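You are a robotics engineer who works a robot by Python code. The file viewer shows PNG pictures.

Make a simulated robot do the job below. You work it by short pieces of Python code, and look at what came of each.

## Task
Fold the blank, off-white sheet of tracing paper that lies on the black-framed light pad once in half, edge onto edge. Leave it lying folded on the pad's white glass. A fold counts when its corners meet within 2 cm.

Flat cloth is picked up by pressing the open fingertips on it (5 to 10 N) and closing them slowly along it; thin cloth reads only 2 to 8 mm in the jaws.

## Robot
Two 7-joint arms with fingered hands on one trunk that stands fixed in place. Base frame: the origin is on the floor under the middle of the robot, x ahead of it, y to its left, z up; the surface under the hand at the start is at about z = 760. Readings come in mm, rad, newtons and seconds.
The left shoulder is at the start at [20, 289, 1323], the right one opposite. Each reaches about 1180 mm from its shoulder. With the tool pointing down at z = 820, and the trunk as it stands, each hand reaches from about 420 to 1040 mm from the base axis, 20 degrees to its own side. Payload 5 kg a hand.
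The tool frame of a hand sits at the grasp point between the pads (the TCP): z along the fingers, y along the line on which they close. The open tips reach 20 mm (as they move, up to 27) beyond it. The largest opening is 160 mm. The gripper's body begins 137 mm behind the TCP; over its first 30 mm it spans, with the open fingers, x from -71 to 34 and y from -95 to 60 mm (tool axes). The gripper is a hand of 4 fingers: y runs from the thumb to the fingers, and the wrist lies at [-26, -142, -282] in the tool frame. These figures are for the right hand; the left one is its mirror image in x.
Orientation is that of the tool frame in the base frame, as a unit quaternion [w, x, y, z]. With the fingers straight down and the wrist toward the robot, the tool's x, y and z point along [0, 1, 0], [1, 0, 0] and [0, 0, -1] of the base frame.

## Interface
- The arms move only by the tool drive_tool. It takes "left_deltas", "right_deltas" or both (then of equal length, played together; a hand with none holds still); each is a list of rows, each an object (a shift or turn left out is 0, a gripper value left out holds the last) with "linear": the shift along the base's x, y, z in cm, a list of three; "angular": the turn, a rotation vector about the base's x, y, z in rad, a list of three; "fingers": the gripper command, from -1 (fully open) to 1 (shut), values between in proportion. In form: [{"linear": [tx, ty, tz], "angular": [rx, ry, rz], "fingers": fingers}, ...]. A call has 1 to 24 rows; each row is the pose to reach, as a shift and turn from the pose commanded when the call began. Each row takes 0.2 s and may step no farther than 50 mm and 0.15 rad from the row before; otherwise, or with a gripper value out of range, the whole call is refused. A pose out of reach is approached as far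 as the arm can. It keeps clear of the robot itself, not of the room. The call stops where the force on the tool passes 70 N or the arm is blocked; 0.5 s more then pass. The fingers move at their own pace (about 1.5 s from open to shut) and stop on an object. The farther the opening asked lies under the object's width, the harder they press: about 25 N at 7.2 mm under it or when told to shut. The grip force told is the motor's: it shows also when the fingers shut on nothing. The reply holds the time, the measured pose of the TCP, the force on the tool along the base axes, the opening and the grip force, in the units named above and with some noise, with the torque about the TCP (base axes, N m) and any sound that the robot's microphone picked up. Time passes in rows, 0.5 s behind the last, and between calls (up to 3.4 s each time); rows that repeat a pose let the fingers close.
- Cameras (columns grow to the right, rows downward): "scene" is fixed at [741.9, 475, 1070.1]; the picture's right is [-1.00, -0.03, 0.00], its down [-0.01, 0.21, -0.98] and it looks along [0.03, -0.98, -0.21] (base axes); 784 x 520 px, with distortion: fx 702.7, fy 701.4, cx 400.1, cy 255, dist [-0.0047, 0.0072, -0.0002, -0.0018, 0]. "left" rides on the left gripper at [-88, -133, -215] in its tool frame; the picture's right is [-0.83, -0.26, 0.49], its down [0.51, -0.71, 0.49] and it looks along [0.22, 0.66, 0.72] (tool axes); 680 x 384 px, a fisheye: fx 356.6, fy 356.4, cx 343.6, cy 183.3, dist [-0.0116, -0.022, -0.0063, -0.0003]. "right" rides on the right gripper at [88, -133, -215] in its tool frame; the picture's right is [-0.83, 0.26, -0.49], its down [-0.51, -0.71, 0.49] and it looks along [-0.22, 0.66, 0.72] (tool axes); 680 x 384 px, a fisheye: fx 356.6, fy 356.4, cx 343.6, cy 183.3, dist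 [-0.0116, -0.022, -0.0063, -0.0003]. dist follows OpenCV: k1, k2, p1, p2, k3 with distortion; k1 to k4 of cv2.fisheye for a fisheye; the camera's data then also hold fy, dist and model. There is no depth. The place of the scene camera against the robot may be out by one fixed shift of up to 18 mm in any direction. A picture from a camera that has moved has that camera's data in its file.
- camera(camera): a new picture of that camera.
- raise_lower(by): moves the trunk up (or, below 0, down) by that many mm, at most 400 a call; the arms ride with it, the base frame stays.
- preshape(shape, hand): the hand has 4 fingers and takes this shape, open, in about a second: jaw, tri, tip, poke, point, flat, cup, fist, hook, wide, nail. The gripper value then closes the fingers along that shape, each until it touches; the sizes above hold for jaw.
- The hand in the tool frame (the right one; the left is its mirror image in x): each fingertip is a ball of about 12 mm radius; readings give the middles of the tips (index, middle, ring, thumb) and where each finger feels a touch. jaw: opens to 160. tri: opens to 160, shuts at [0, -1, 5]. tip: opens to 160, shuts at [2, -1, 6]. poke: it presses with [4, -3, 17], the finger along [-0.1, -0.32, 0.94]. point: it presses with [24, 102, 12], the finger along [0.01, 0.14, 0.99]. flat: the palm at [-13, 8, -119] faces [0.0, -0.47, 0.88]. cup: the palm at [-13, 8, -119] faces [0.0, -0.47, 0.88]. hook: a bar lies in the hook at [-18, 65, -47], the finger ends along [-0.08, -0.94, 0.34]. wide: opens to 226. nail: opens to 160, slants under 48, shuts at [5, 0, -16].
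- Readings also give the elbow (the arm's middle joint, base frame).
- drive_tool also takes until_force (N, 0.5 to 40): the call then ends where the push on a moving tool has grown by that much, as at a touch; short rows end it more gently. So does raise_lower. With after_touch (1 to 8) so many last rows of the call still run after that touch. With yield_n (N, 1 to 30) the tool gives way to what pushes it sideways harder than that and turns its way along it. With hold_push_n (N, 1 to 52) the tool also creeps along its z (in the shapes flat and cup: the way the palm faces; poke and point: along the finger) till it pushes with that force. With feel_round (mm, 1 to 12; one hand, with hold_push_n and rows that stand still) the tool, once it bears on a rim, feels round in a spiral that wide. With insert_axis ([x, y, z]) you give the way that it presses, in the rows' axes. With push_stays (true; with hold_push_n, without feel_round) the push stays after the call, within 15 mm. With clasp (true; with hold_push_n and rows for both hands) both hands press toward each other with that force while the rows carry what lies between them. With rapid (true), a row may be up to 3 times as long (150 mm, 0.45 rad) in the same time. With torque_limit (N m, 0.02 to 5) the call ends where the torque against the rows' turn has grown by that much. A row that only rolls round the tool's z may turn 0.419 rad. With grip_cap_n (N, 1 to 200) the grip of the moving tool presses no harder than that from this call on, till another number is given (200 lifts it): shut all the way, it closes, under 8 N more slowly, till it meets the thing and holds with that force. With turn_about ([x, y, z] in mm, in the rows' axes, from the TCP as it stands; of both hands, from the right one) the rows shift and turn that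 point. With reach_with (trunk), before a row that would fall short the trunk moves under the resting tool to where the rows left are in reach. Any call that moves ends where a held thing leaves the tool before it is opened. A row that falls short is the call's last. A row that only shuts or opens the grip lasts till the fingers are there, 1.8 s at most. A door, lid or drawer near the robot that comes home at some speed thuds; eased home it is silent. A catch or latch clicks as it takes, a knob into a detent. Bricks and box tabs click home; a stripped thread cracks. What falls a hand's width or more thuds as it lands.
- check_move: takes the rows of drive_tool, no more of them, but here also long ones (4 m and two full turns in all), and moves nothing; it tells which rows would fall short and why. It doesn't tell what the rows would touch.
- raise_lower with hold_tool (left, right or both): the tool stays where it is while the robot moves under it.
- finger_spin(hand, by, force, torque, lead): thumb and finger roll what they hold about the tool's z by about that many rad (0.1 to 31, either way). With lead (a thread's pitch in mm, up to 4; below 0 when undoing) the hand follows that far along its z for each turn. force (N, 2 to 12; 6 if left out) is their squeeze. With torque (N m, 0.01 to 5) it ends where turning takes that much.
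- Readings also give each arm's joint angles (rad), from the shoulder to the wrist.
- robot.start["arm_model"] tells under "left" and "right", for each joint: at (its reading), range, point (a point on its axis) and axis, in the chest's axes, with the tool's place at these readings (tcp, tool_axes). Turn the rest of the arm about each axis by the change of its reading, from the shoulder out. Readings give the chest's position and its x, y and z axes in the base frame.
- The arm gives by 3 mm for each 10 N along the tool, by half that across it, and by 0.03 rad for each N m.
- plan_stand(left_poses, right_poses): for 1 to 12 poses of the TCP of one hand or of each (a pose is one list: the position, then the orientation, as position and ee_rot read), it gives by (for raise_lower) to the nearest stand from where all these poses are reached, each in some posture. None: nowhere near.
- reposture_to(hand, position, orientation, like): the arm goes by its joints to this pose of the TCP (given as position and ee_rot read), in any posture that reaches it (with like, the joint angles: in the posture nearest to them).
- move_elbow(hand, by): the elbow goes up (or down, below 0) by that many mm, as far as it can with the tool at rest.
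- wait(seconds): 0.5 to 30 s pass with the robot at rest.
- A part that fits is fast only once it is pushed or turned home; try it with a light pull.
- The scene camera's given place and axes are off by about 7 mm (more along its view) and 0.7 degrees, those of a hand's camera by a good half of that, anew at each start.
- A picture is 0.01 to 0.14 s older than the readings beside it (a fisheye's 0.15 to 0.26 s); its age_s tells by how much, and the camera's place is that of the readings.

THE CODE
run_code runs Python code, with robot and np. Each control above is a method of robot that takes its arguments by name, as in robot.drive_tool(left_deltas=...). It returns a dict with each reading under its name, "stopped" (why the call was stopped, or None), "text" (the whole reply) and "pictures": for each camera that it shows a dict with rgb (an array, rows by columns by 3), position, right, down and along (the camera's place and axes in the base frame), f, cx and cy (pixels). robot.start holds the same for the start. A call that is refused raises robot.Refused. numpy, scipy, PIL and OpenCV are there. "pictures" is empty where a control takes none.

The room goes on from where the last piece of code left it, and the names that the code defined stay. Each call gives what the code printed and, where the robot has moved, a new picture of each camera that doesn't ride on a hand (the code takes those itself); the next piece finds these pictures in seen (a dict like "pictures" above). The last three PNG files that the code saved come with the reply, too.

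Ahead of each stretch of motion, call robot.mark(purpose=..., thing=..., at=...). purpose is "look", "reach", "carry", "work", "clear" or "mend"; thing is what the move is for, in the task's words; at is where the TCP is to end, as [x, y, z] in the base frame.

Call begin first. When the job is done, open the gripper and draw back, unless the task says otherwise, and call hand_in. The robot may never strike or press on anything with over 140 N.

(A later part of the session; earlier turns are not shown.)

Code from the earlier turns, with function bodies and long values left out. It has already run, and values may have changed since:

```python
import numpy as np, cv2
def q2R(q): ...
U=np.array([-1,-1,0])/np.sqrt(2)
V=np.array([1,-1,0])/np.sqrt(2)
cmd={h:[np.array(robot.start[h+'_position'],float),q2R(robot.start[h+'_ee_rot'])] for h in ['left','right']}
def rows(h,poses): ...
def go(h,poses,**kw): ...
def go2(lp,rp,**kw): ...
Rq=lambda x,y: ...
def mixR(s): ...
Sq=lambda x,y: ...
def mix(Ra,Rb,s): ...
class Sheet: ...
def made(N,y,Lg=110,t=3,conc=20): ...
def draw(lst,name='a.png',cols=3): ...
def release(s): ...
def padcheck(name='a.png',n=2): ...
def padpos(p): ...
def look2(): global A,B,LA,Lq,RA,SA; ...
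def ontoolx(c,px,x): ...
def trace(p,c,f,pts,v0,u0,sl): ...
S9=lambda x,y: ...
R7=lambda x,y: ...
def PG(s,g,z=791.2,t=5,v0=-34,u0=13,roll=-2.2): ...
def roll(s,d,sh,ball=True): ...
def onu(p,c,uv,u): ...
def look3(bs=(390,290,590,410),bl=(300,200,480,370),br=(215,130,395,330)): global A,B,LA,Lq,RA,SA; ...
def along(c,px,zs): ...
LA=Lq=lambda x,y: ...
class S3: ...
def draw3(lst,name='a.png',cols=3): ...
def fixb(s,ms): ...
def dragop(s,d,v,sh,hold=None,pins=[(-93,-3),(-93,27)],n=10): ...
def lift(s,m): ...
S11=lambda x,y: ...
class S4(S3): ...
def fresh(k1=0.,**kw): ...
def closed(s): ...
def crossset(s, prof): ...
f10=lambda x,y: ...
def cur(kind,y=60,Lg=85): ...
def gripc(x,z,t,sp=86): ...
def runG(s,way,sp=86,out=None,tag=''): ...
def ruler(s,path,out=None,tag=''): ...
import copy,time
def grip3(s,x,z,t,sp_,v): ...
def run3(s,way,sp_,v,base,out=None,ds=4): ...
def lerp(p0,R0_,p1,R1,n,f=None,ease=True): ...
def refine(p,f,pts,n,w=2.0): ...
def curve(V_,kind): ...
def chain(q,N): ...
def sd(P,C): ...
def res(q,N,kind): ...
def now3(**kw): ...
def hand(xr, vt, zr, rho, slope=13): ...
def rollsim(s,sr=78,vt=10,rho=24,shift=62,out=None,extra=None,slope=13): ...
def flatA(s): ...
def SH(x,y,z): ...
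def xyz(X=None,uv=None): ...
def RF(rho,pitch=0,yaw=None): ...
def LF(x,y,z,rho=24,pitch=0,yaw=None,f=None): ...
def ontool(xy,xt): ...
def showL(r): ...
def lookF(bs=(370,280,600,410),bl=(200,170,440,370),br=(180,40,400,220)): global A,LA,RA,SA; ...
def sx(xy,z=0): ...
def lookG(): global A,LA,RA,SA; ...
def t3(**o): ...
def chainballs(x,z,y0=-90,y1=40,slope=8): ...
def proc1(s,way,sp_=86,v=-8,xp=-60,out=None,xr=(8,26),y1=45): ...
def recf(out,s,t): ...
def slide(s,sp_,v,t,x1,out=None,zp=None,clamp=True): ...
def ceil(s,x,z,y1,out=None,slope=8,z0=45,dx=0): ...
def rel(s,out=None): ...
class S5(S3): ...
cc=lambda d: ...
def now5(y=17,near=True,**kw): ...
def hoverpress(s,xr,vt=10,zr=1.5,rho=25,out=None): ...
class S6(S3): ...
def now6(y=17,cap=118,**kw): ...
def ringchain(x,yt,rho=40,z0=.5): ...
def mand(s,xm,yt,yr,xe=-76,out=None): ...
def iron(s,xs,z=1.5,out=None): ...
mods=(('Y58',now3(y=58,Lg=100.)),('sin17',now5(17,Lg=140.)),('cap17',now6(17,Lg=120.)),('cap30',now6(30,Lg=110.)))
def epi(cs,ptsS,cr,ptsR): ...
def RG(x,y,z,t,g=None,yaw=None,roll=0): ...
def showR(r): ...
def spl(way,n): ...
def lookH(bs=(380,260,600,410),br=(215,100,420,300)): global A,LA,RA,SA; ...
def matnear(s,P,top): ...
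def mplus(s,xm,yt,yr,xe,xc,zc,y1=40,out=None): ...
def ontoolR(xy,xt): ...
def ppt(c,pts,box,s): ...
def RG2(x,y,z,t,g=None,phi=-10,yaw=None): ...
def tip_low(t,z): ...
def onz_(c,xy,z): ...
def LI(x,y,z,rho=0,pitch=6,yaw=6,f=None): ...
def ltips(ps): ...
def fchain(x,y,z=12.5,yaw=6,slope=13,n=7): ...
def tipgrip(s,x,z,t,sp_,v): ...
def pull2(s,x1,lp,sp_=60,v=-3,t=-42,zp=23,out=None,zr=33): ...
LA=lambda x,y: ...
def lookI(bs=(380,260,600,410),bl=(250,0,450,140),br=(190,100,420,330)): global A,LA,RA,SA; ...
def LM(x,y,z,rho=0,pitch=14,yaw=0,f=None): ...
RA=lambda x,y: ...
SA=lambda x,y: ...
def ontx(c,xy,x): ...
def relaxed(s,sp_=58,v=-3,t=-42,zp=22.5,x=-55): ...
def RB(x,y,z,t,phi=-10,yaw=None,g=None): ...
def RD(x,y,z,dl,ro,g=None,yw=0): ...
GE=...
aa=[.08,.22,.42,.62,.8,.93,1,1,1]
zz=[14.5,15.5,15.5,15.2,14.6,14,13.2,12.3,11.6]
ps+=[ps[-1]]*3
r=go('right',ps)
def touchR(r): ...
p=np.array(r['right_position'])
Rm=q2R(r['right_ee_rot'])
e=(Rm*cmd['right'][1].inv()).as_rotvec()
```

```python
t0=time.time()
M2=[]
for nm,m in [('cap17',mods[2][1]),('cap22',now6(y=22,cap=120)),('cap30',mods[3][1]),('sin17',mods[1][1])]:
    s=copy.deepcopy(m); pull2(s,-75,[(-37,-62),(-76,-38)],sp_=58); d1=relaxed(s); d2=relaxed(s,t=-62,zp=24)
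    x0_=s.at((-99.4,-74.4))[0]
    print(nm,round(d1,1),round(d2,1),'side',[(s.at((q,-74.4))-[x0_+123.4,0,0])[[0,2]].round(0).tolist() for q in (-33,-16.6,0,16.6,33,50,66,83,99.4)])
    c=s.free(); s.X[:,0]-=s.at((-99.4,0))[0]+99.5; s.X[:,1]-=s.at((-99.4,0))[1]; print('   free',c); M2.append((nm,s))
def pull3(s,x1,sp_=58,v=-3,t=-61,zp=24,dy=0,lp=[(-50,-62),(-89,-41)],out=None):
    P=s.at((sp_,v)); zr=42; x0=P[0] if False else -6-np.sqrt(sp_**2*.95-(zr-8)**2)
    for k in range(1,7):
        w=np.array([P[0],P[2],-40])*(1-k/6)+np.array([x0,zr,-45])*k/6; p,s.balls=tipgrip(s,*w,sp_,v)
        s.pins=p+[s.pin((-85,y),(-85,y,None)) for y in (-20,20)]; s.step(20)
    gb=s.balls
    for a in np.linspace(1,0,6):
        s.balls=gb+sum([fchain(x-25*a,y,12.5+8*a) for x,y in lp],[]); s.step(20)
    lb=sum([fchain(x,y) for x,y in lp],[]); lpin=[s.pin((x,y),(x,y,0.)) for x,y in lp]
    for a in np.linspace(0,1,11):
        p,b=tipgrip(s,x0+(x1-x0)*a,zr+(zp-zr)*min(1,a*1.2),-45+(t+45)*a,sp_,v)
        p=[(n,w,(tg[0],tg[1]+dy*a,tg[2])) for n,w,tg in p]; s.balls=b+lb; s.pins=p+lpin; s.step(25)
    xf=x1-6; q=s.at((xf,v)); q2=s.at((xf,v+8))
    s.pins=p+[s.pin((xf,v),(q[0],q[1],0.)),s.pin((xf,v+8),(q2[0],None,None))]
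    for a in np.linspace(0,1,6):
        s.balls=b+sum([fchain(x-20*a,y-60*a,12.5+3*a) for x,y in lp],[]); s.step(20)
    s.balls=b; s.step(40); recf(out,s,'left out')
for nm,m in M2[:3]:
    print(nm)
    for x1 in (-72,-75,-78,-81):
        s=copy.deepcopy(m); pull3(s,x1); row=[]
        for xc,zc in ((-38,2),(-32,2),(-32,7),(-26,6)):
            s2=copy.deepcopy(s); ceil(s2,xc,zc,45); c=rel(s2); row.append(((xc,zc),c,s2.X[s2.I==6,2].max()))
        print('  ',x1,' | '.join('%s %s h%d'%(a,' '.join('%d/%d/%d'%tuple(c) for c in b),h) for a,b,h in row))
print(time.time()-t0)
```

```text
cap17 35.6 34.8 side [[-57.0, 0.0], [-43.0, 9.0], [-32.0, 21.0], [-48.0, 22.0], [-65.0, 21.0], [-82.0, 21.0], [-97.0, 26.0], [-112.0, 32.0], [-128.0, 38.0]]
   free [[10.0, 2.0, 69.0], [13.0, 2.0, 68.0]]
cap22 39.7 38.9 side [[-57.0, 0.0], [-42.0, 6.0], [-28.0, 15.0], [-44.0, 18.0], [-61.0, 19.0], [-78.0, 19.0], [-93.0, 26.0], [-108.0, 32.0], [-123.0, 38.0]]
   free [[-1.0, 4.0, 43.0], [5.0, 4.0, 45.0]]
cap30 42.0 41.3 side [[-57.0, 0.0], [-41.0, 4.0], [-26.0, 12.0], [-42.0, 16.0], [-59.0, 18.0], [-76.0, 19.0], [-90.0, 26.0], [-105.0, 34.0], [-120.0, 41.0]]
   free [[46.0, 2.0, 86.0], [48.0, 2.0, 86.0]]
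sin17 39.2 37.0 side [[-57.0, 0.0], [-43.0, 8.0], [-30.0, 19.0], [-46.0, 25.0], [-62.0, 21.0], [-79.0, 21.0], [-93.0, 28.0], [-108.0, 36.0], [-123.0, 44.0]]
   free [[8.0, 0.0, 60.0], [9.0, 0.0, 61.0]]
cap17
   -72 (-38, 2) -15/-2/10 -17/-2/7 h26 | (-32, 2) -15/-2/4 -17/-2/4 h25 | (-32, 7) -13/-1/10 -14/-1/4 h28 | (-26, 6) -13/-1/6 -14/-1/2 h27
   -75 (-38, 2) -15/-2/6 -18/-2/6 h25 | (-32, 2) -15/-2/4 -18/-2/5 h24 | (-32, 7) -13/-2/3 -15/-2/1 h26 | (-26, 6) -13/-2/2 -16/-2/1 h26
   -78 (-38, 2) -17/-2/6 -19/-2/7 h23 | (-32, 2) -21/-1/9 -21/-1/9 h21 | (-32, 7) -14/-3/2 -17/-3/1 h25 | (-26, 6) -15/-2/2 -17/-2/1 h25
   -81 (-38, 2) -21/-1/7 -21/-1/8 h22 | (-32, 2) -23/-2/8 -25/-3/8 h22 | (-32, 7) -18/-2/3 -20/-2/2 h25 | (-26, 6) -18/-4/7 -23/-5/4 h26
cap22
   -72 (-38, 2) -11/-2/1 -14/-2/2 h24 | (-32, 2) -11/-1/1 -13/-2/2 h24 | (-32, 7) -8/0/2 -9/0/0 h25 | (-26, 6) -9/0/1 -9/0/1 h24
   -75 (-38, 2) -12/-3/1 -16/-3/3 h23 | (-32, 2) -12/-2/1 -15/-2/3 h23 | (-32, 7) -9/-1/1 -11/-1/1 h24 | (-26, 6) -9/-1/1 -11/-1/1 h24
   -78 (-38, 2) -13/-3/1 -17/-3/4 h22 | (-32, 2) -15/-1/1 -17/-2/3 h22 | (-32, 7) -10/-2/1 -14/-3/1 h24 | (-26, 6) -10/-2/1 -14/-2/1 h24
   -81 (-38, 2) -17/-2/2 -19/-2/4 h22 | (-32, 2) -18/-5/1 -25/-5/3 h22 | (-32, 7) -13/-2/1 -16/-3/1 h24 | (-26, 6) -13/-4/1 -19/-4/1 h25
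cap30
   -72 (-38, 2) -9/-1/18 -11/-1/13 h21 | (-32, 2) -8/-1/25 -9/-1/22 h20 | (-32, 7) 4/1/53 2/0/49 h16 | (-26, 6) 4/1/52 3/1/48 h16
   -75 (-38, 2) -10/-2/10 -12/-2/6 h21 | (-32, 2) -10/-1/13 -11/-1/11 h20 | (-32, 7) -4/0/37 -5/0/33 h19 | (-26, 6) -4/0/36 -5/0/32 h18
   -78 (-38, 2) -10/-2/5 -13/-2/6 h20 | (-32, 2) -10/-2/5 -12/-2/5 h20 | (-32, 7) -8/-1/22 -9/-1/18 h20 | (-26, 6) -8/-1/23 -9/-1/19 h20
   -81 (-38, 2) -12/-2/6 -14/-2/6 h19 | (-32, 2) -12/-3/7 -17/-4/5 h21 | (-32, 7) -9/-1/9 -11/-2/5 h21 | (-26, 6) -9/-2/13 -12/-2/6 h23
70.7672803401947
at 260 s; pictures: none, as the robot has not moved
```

```python
TL=np.array(r['left_fingertips']); IDX=TL[0]; MID=TL[1]
i0=xyz(cmd['left'][0]+cmd['left'][1].apply(IDX)); print(i0)
n=15
wl=spl([list(i0)+[25,2,10],(10,-132,70,15,4,6),(-48,-134,47,5,7,2),(-82,-110,31,-1.5,9,0),(-76,-68,26,-2.6,9,0)],n)
lp=[LI(*q) for q in wl]
wr=spl([(-89.3,-7,11.6,20,4),(-90,-7,17,19,4),(-80,-6.5,26,12,2.5),(-58,-6,33,2,1)],10)
rp=[RD(*q,None,-9) for q in wr]; rp+=[rp[-1]]*(n-10)
print(robot.check_move(left_deltas=rows('left',lp),right_deltas=rows('right',rp))['text'])
robot.mark(purpose='mend',thing='lower half of the tracing paper, to hold it again',at=[float(v) for v in lp[-1][0]])
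r=go2(lp,rp); showL(r); showR(r); print(r['right_joint angles'])
lookI(bs=(360,260,590,410),br=(190,110,440,384))
```

```text
[  47.8 -111.2   88.2]
every row is in reach
left fingertips at the last pose, as now bent (base frame): [[645.0, -231.0, 799.0], [685.0, -216.0, 799.0], [702.0, -178.0, 802.0], [562.0, -212.0, 810.0]]
right fingertips at the last pose, as now bent (base frame): [[675.0, -290.0, 805.0], [723.0, -257.0, 885.0], [746.0, -274.0, 900.0], [666.0, -302.0, 822.0]]
t 263.2 stopped None uvz [ -24.6 -196.7  711.9] F [0.4, -0.4, 0.1] T [0.06, 0.02, 0.02] gap 153.4 grip 0.1
 tips tool [[-21.1, 152.4, -39.3], [18.6, 169.8, -31.2], [57.8, 155.0, -37.5], [-65.9, 90.6, -75.4]]
 tips uvz [[0.8, -65.7, 797.9], [-38.8, -46.3, 797.4], [-78.0, -62.0, 800.0], [45.5, -136.2, 810.2]]
t 263.2 stopped None uvz [ 23.2   0.  817.4] F [0.4, 0.7, -0.6] T [0.02, -0.03, 0.03] gap 0.0 grip 3.2
 tips tool [[4.2, 9.7, 6.7], [-15.3, -4.7, -84.1], [-44.5, -8.8, -96.1], [-1.2, -12.7, 4.8]]
 tips uvz [[20.9, -2.3, 805.3], [-32.3, 9.1, 881.9], [-36.2, 36.6, 897.6], [35.6, -0.4, 823.1]]
 L tips xyz (index,middle,ring,thumb) [[-75.8, -70.0, 25.3], [-115.9, -51.5, 24.8], [-154.7, -68.2, 27.4], [-29.4, -139.4, 37.6]] F [0.4, -0.4, 0.1]
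 R pinch [-51.1  -3.4  40.9] tips [[-57.3, -6.1, 32.7], [-110.7, 4.0, 109.3], [-115.3, 31.4, 125.0], [-42.6, -3.8, 50.5]] F uvz -0.8 -0.2 -0.6
[1.906, -0.396, -0.372, 1.358, -2.665, 0.644, 2.279]
at 263 s; pictures: scene, a.png, b.png, c.png
```

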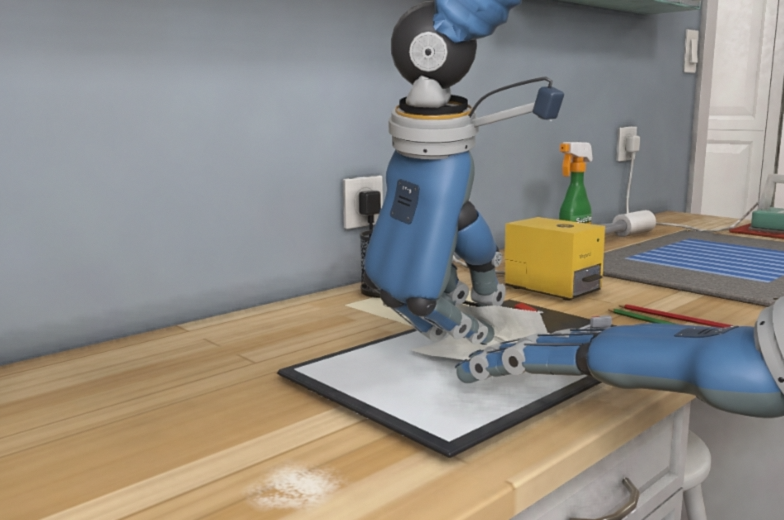

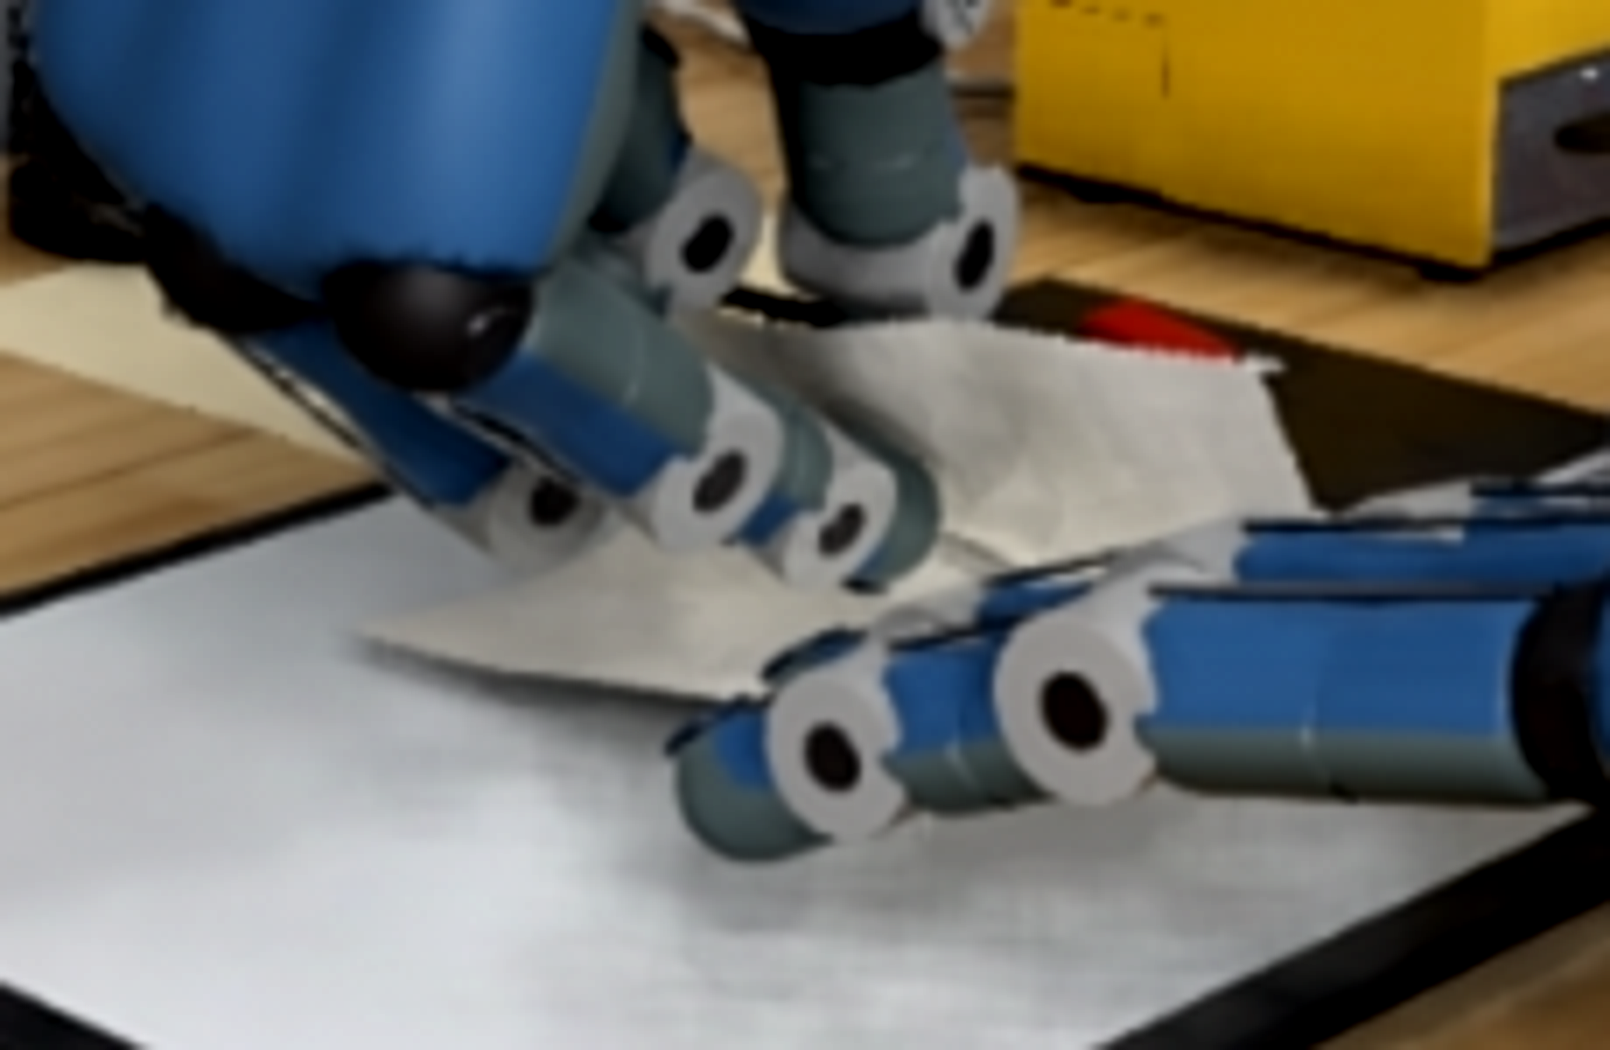

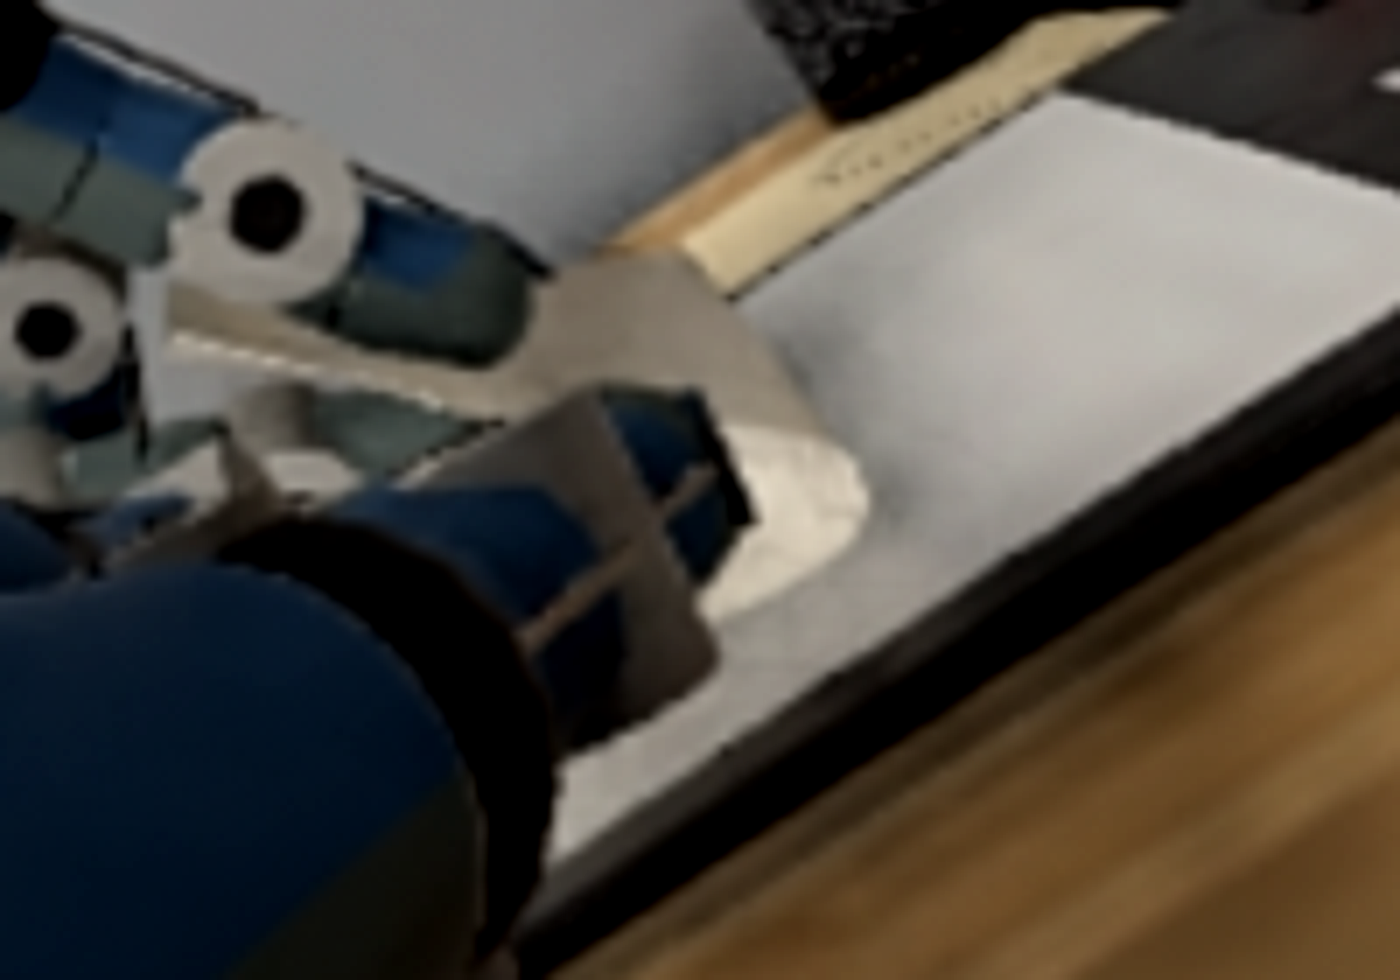

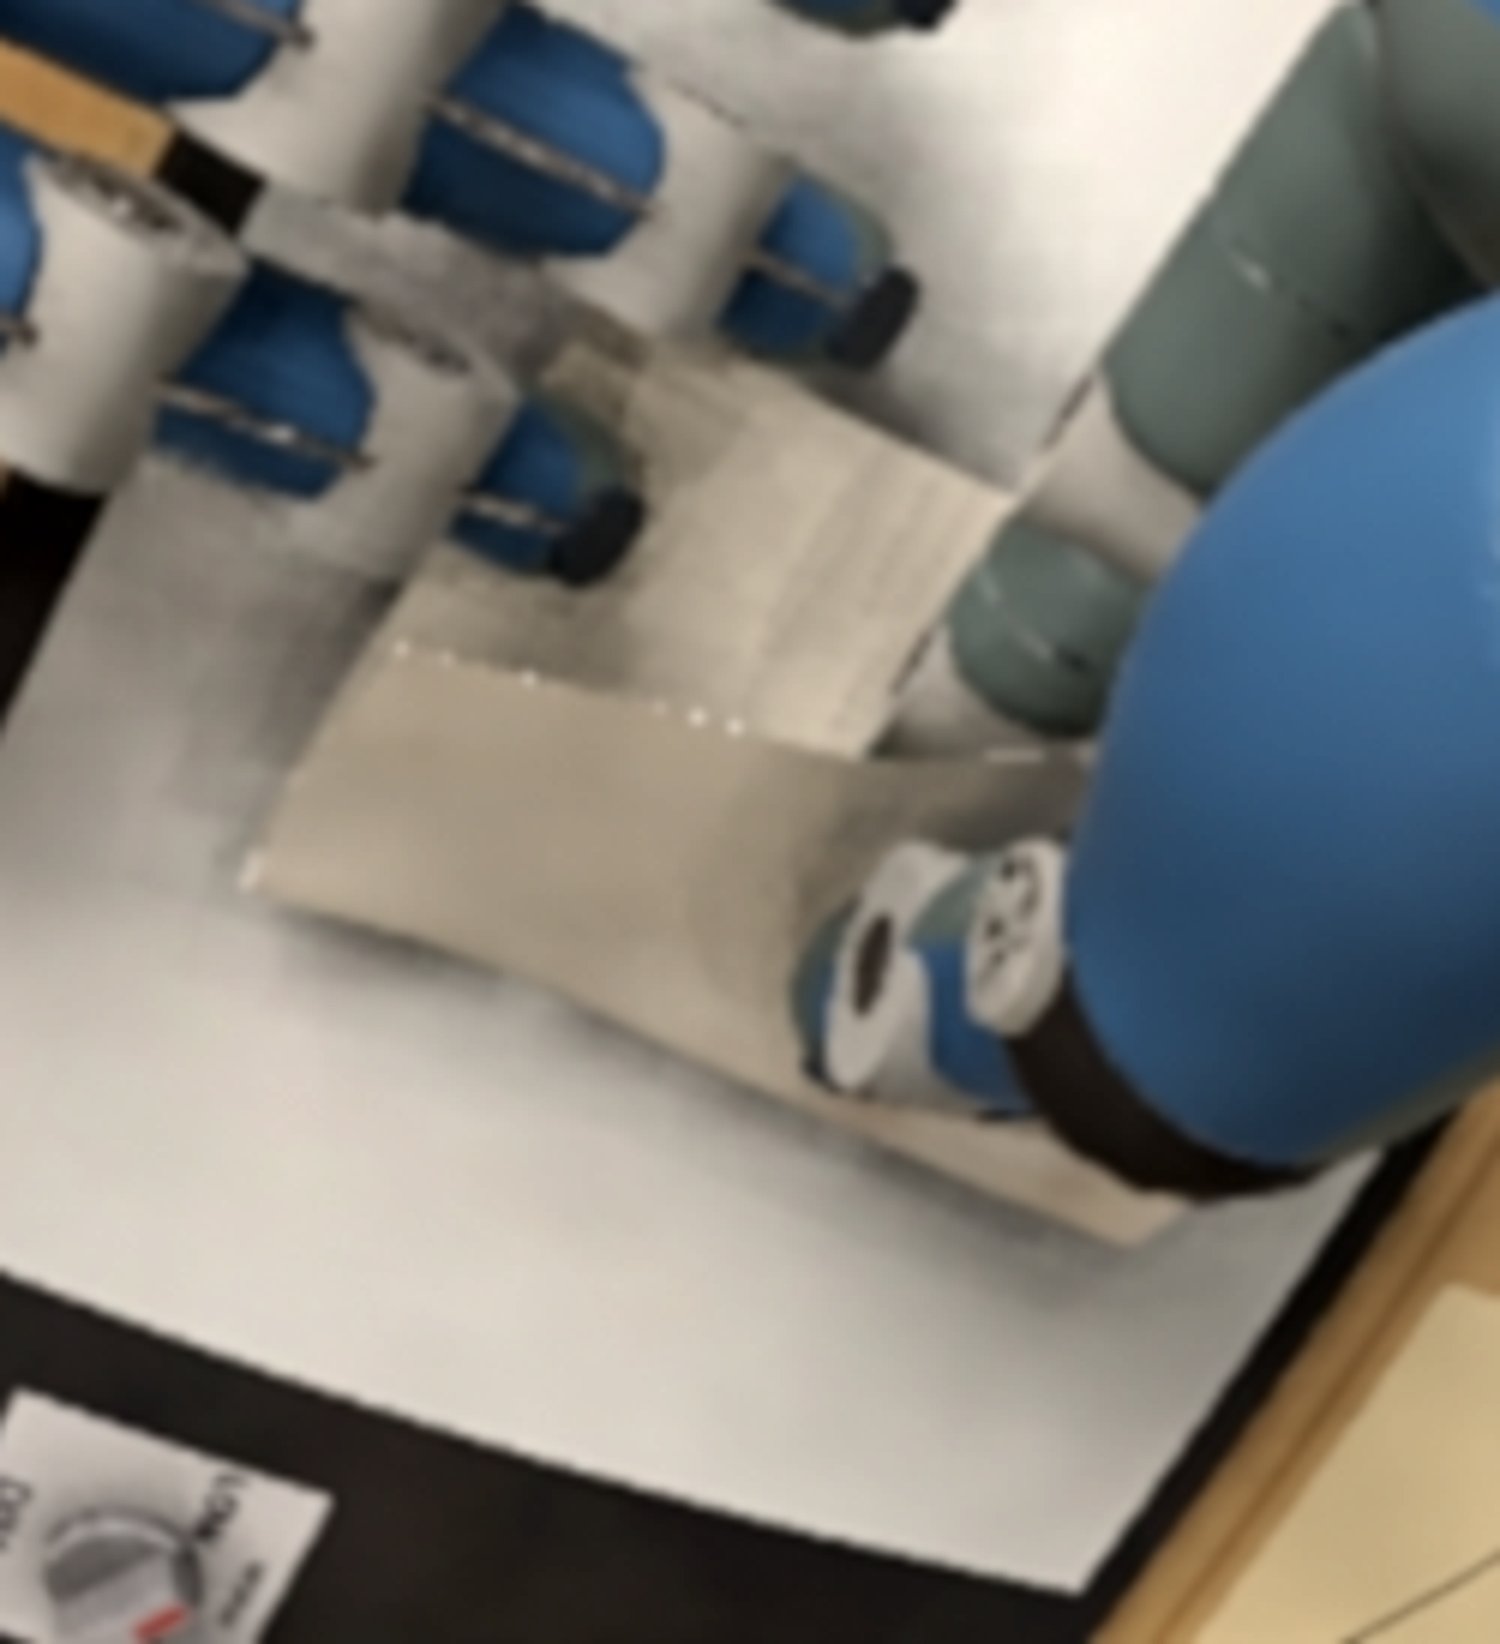

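```python
print('far',sx((352,630),1),sx((352,630),3))
epi('scene',[(352,630),(510,672),(640,687),(760,698),(900,712),(1050,725)],'right',[(760,372),(850,418),(930,458),(1010,497)])
print('flap corner',t3(scene=(1265,368),right=(392,645)),t3(left=(172,338),right=(392,645)))
print('apex',t3(left=(868,505),right=(243,880)))
print('bottom side'); epi('left',[(868,505),(840,548),(780,585),(705,625)],'right',[(290,775),(340,690),(400,605),(440,550)])
for z in (3,10,17): print(z,[onz_('right',q,z).tolist() for q in [(400,605),(445,545),(545,375),(575,345)]])
print('flap edge'); epi('scene',[(1265,368),(1100,342),(960,318),(820,328),(720,315)],'right',[(530,678),(700,716),(870,762),(1010,755)])
```

```text
far [-98.   74.4   1. ] [-101.9   70.4    3. ]
(760, 372) [[-102.4, -52.0, 22.4]]
(850, 418) [[-102.4, -37.6, 19.6]]
(930, 458) [[-102.6, -24.4, 17.0]]
(1010, 497) [[-103.0, -10.3, 14.3]]
flap corner (array([-64.2, -87.5,  76.6]), [0.4, 0.4]) (array([-62.2, -86.6,  76. ]), [2.0, 2.0])
apex (array([ -4.7, -77. ,   3.9]), [0.6, 0.6])
bottom side
(290, 775) [[-21.9, -77.6, 2.3]]
(340, 690) []
(400, 605) []
(440, 550) []
3 [[-50.7, -74.9, 3.0], [-60.8, -73.3, 3.0], [-87.4, -72.3, 3.0], [-92.7, -70.6, 3.0]]
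10 [[-52.4, -76.2, 10.0], [-62.3, -74.5, 10.0], [-88.1, -73.6, 10.0], [-93.4, -72.0, 10.0]]
17 [[-54.1, -77.4, 17.0], [-63.7, -75.9, 17.0], [-88.9, -74.9, 17.0], [-94.0, -73.4, 17.0]]
flap edge
(530, 678) [[-67.2, -73.2, 76.1]]
(700, 716) [[-71.4, -55.4, 76.4]]
(870, 762) [[-74.4, -35.9, 75.5]]
(1010, 755) [[-81.0, -20.1, 71.9]]
at 263 s; pictures: none, as the robot has not moved
```

```python
ps=[RD(-58-3*a,-6,33-2.5*a,2+8*a,1+1.2*a,None,-9) for a in (.15,.4,.7,.9,1)]
r=go('right',ps); showR(r)
lookI(bs=(360,260,590,410),br=(190,110,440,384))
```

```text
t 264.6 stopped None uvz [ 16.8  -0.9 813.4] F [0.0, -1.7, 0.2] T [-0.02, 0.02, 0.01] gap 0.0 grip 3.2
 tips tool [[4.3, 10.3, 7.4], [-15.3, -4.7, -84.1], [-44.5, -8.8, -96.1], [-1.2, -12.7, 4.8]]
 tips uvz [[16.3, -2.9, 800.2], [-46.9, 7.1, 870.1], [-52.8, 34.3, 885.6], [28.3, -1.4, 820.7]]
 R pinch [-57.1  -4.3  37.5] tips [[-61.9, -6.8, 27.6], [-125.3, 1.6, 97.5], [-131.8, 28.7, 113.0], [-49.9, -5.0, 48.1]] F uvz 1.2 1.2 0.2
at 265 s; pictures: scene, a.png, b.png, c.png
```

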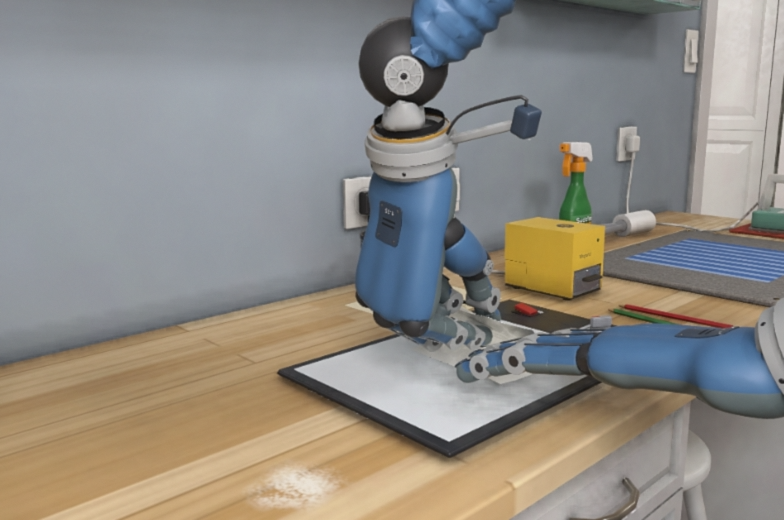

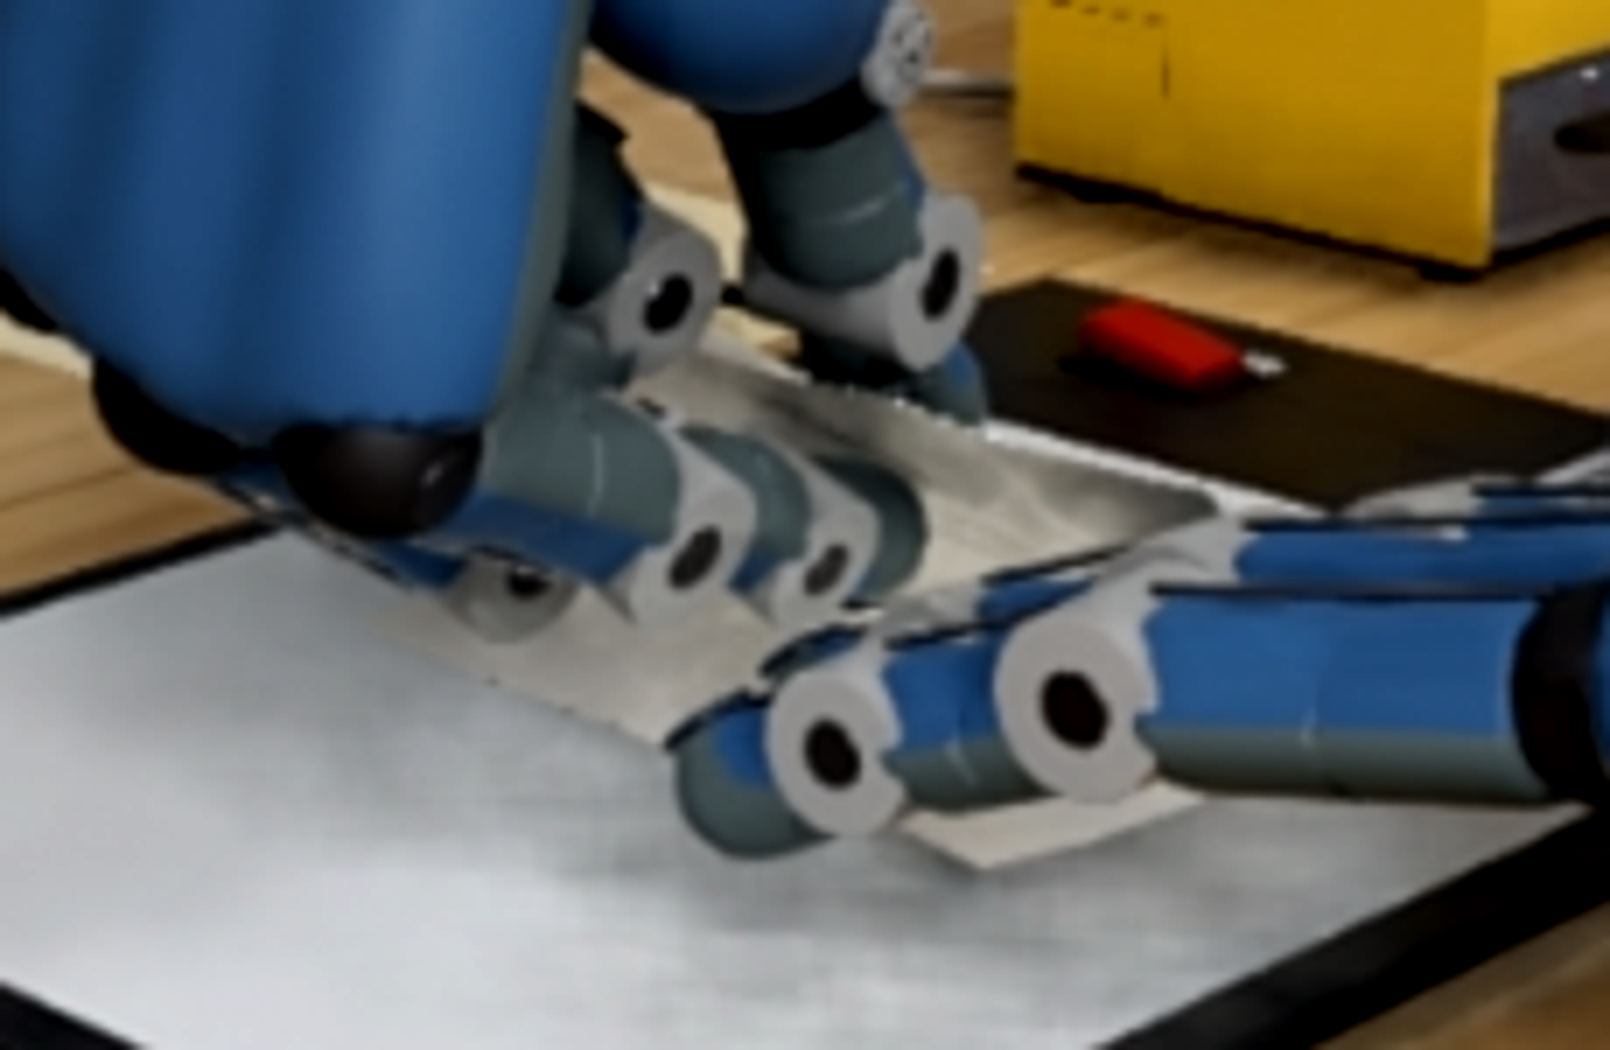

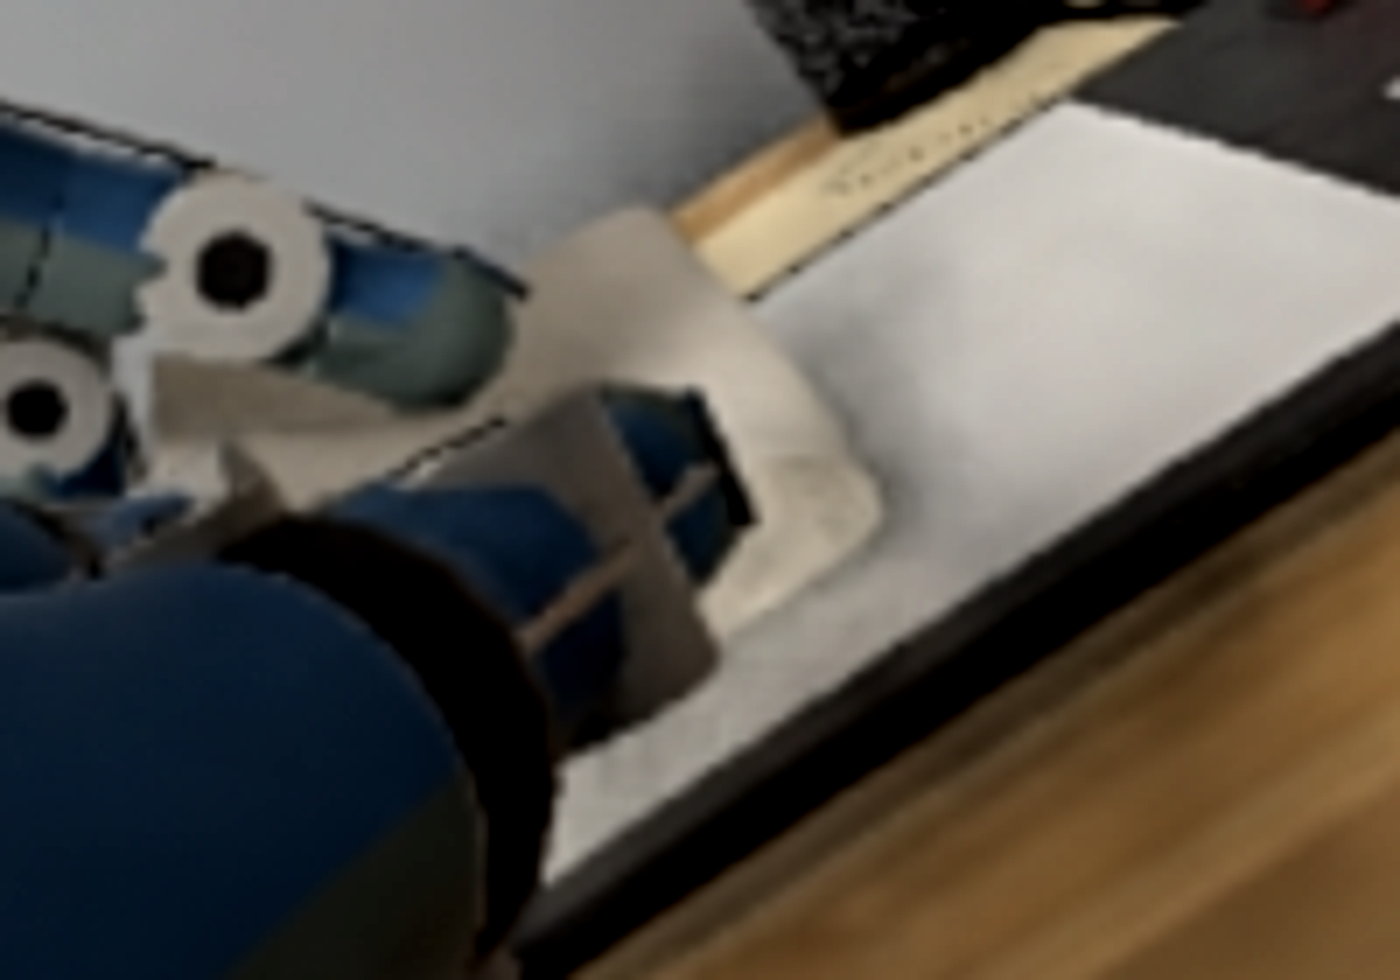

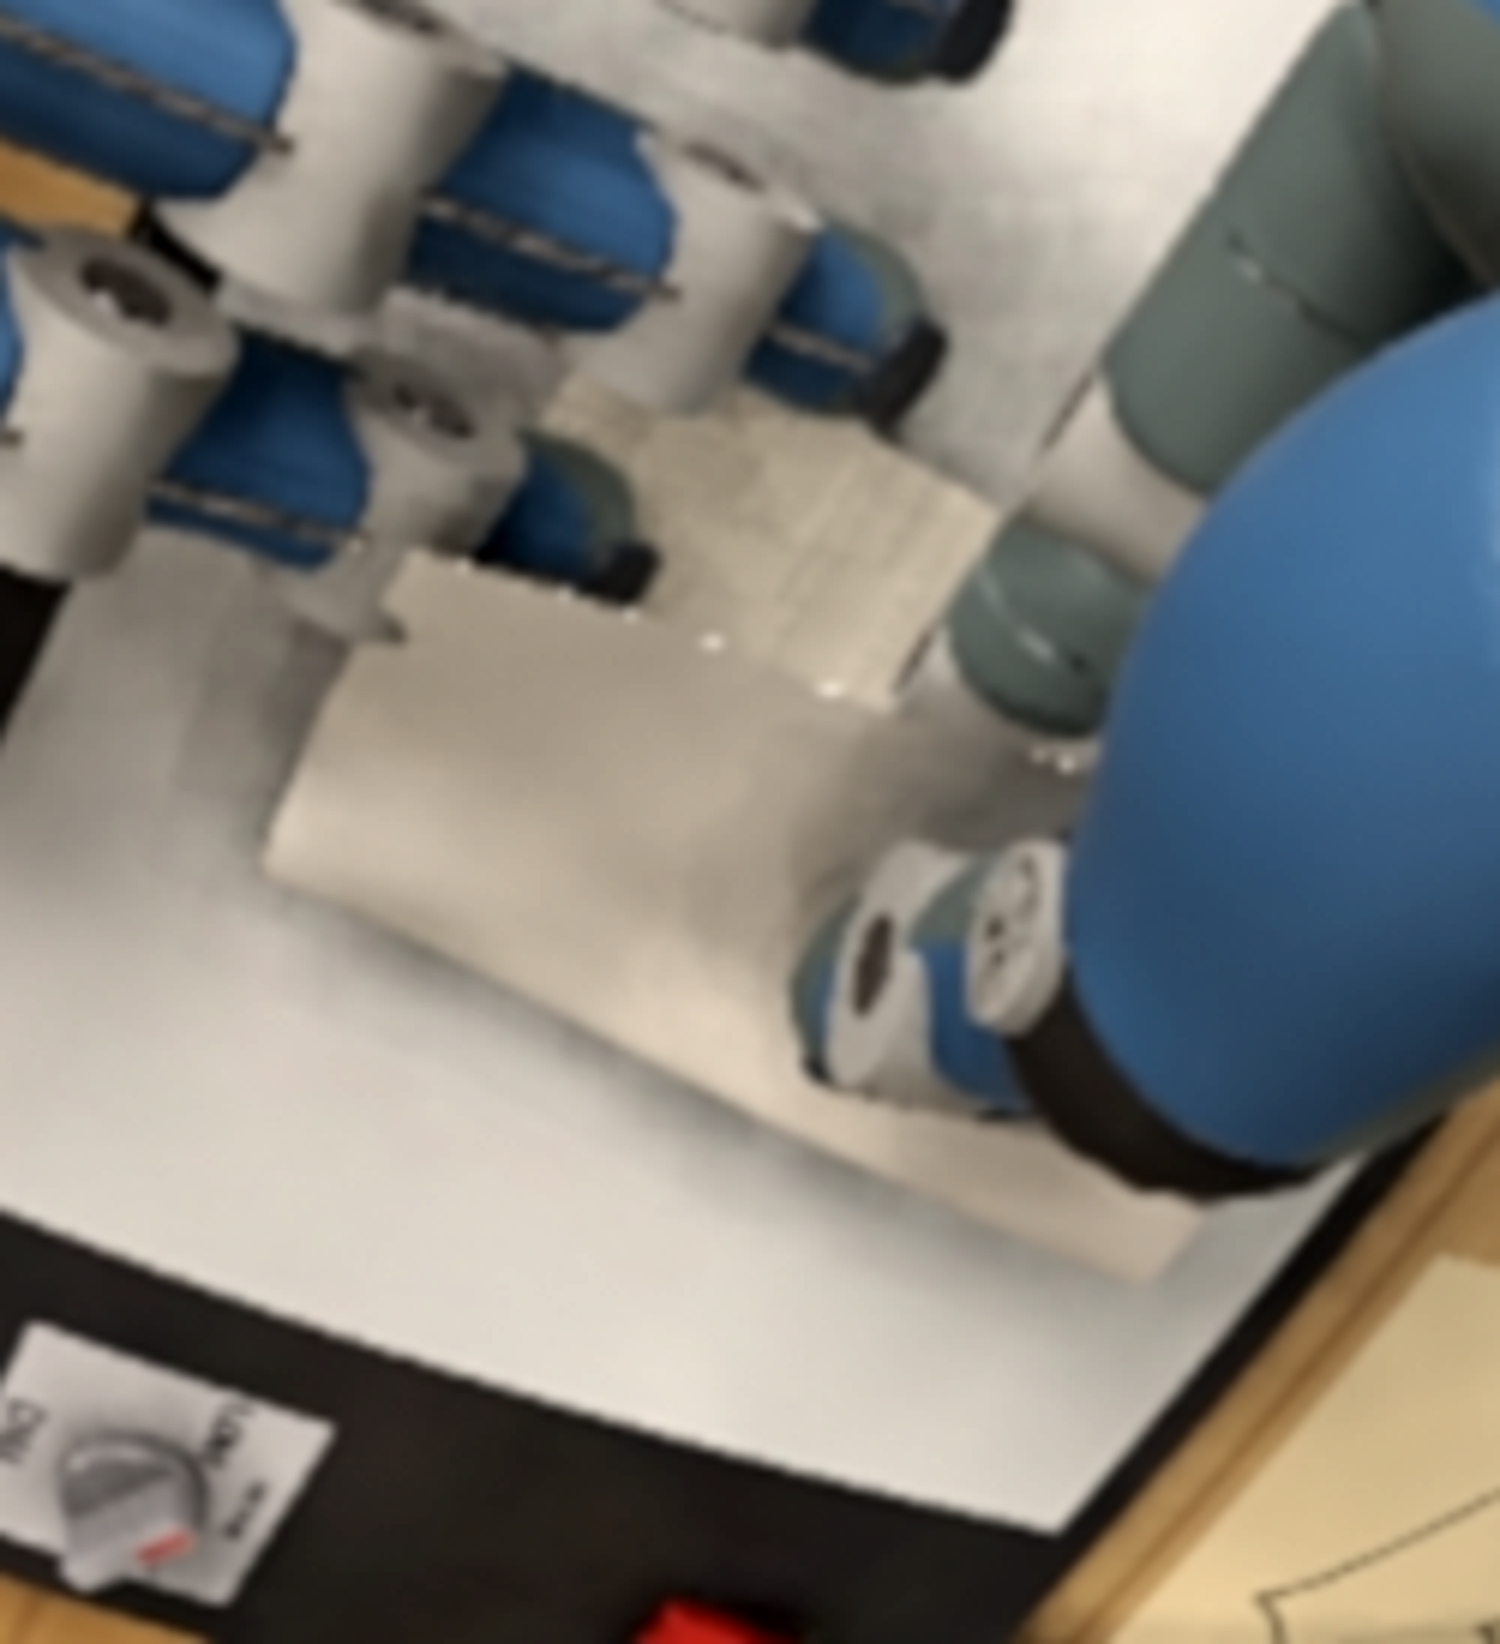

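```python
print([onz_('right',q,1.5).tolist() for q in [(870,430),(930,470),(990,510)]],'side',[onz_('right',q,2).tolist() for q in [(548,412),(578,375)]])
print('near',sx((978,868),1),sx((978,868),4),'far',sx((375,622),1),[sx(q,1).tolist() for q in [(500,680),(660,745)]])
print('flap corner',t3(scene=(1213,503),right=(408,550)))
print('apex',t3(left=(880,515),right=(266,870)))
```

```text
[[-101.0, -29.8, 1.5], [-100.1, -19.3, 1.5], [-99.0, -8.5, 1.5]] side [[-83.1, -69.3, 2.0], [-89.5, -68.3, 2.0]]
near [-100.9  -65.9    1. ] [-106.5  -70.4    4. ] far [-92.4  74.6   1. ] [[-96.7, 39.9, 1.0], [-98.9, 1.5, 1.0]]
flap corner (array([-77.9, -88.5,  58.9]), [0.8, 0.8])
apex (array([ -3.8, -72.2,   1. ]), [0.1, 0.1])
at 265 s; pictures: none, as the robot has not moved
```

```python
wl=spl([(-76,-68,26),(-70,-64,19.5),(-58,-59,15.5),(-52.7,-57.5,13),(-52.5,-57.5,8.6)],8)
lp=[LI(*q,-2.4,9,0) for q in wl]; lp+=[lp[-1]]*3
print(ltips(lp[-1]))
robot.mark(purpose='reach',thing='lower half of the tracing paper',at=[float(v) for v in lp[-1][0]])
r=go('left',lp); showL(r); showR(r)
lookI(bs=(360,260,590,410),br=(190,110,440,384))
```

```text
[[-52.5, -57.5, 8.6], [-92.6, -39.1, 8.3], [-131.4, -55.8, 11.0], [-5.9, -126.9, 20.6]]
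t 267.3 stopped None uvz [  -3.3 -185.9  697.3] F [0.4, 0.7, 1.6] T [-0.2, -0.25, -0.01] gap 0.0 grip 0.0
 tips tool [[-20.4, 154.5, -38.9], [18.6, 169.5, -32.5], [57.8, 155.0, -37.5], [-65.9, 90.6, -75.4]]
 tips uvz [[21.3, -53.9, 785.5], [-17.6, -37.4, 786.0], [-56.9, -52.5, 787.3], [66.8, -126.7, 796.3]]
  | left_mean force: [0.31, 0.09, 1.79]
  | right_mean force: [-0.2, -0.01, -0.06]
 L tips xyz (index,middle,ring,thumb) [[-55.6, -57.7, 12.9], [-94.9, -42.1, 13.4], [-133.8, -58.2, 14.7], [-8.3, -129.3, 23.7]] F [0.31, 0.09, 1.79]
 R pinch [-58.1  -2.8  38.4] tips [[-63.0, -5.3, 28.5], [-126.1, 2.7, 98.7], [-132.9, 29.8, 114.2], [-50.9, -3.5, 48.9]] F uvz 0.1 -0.1 -0.1
at 267 s; pictures: scene, a.png, b.png, c.png
```

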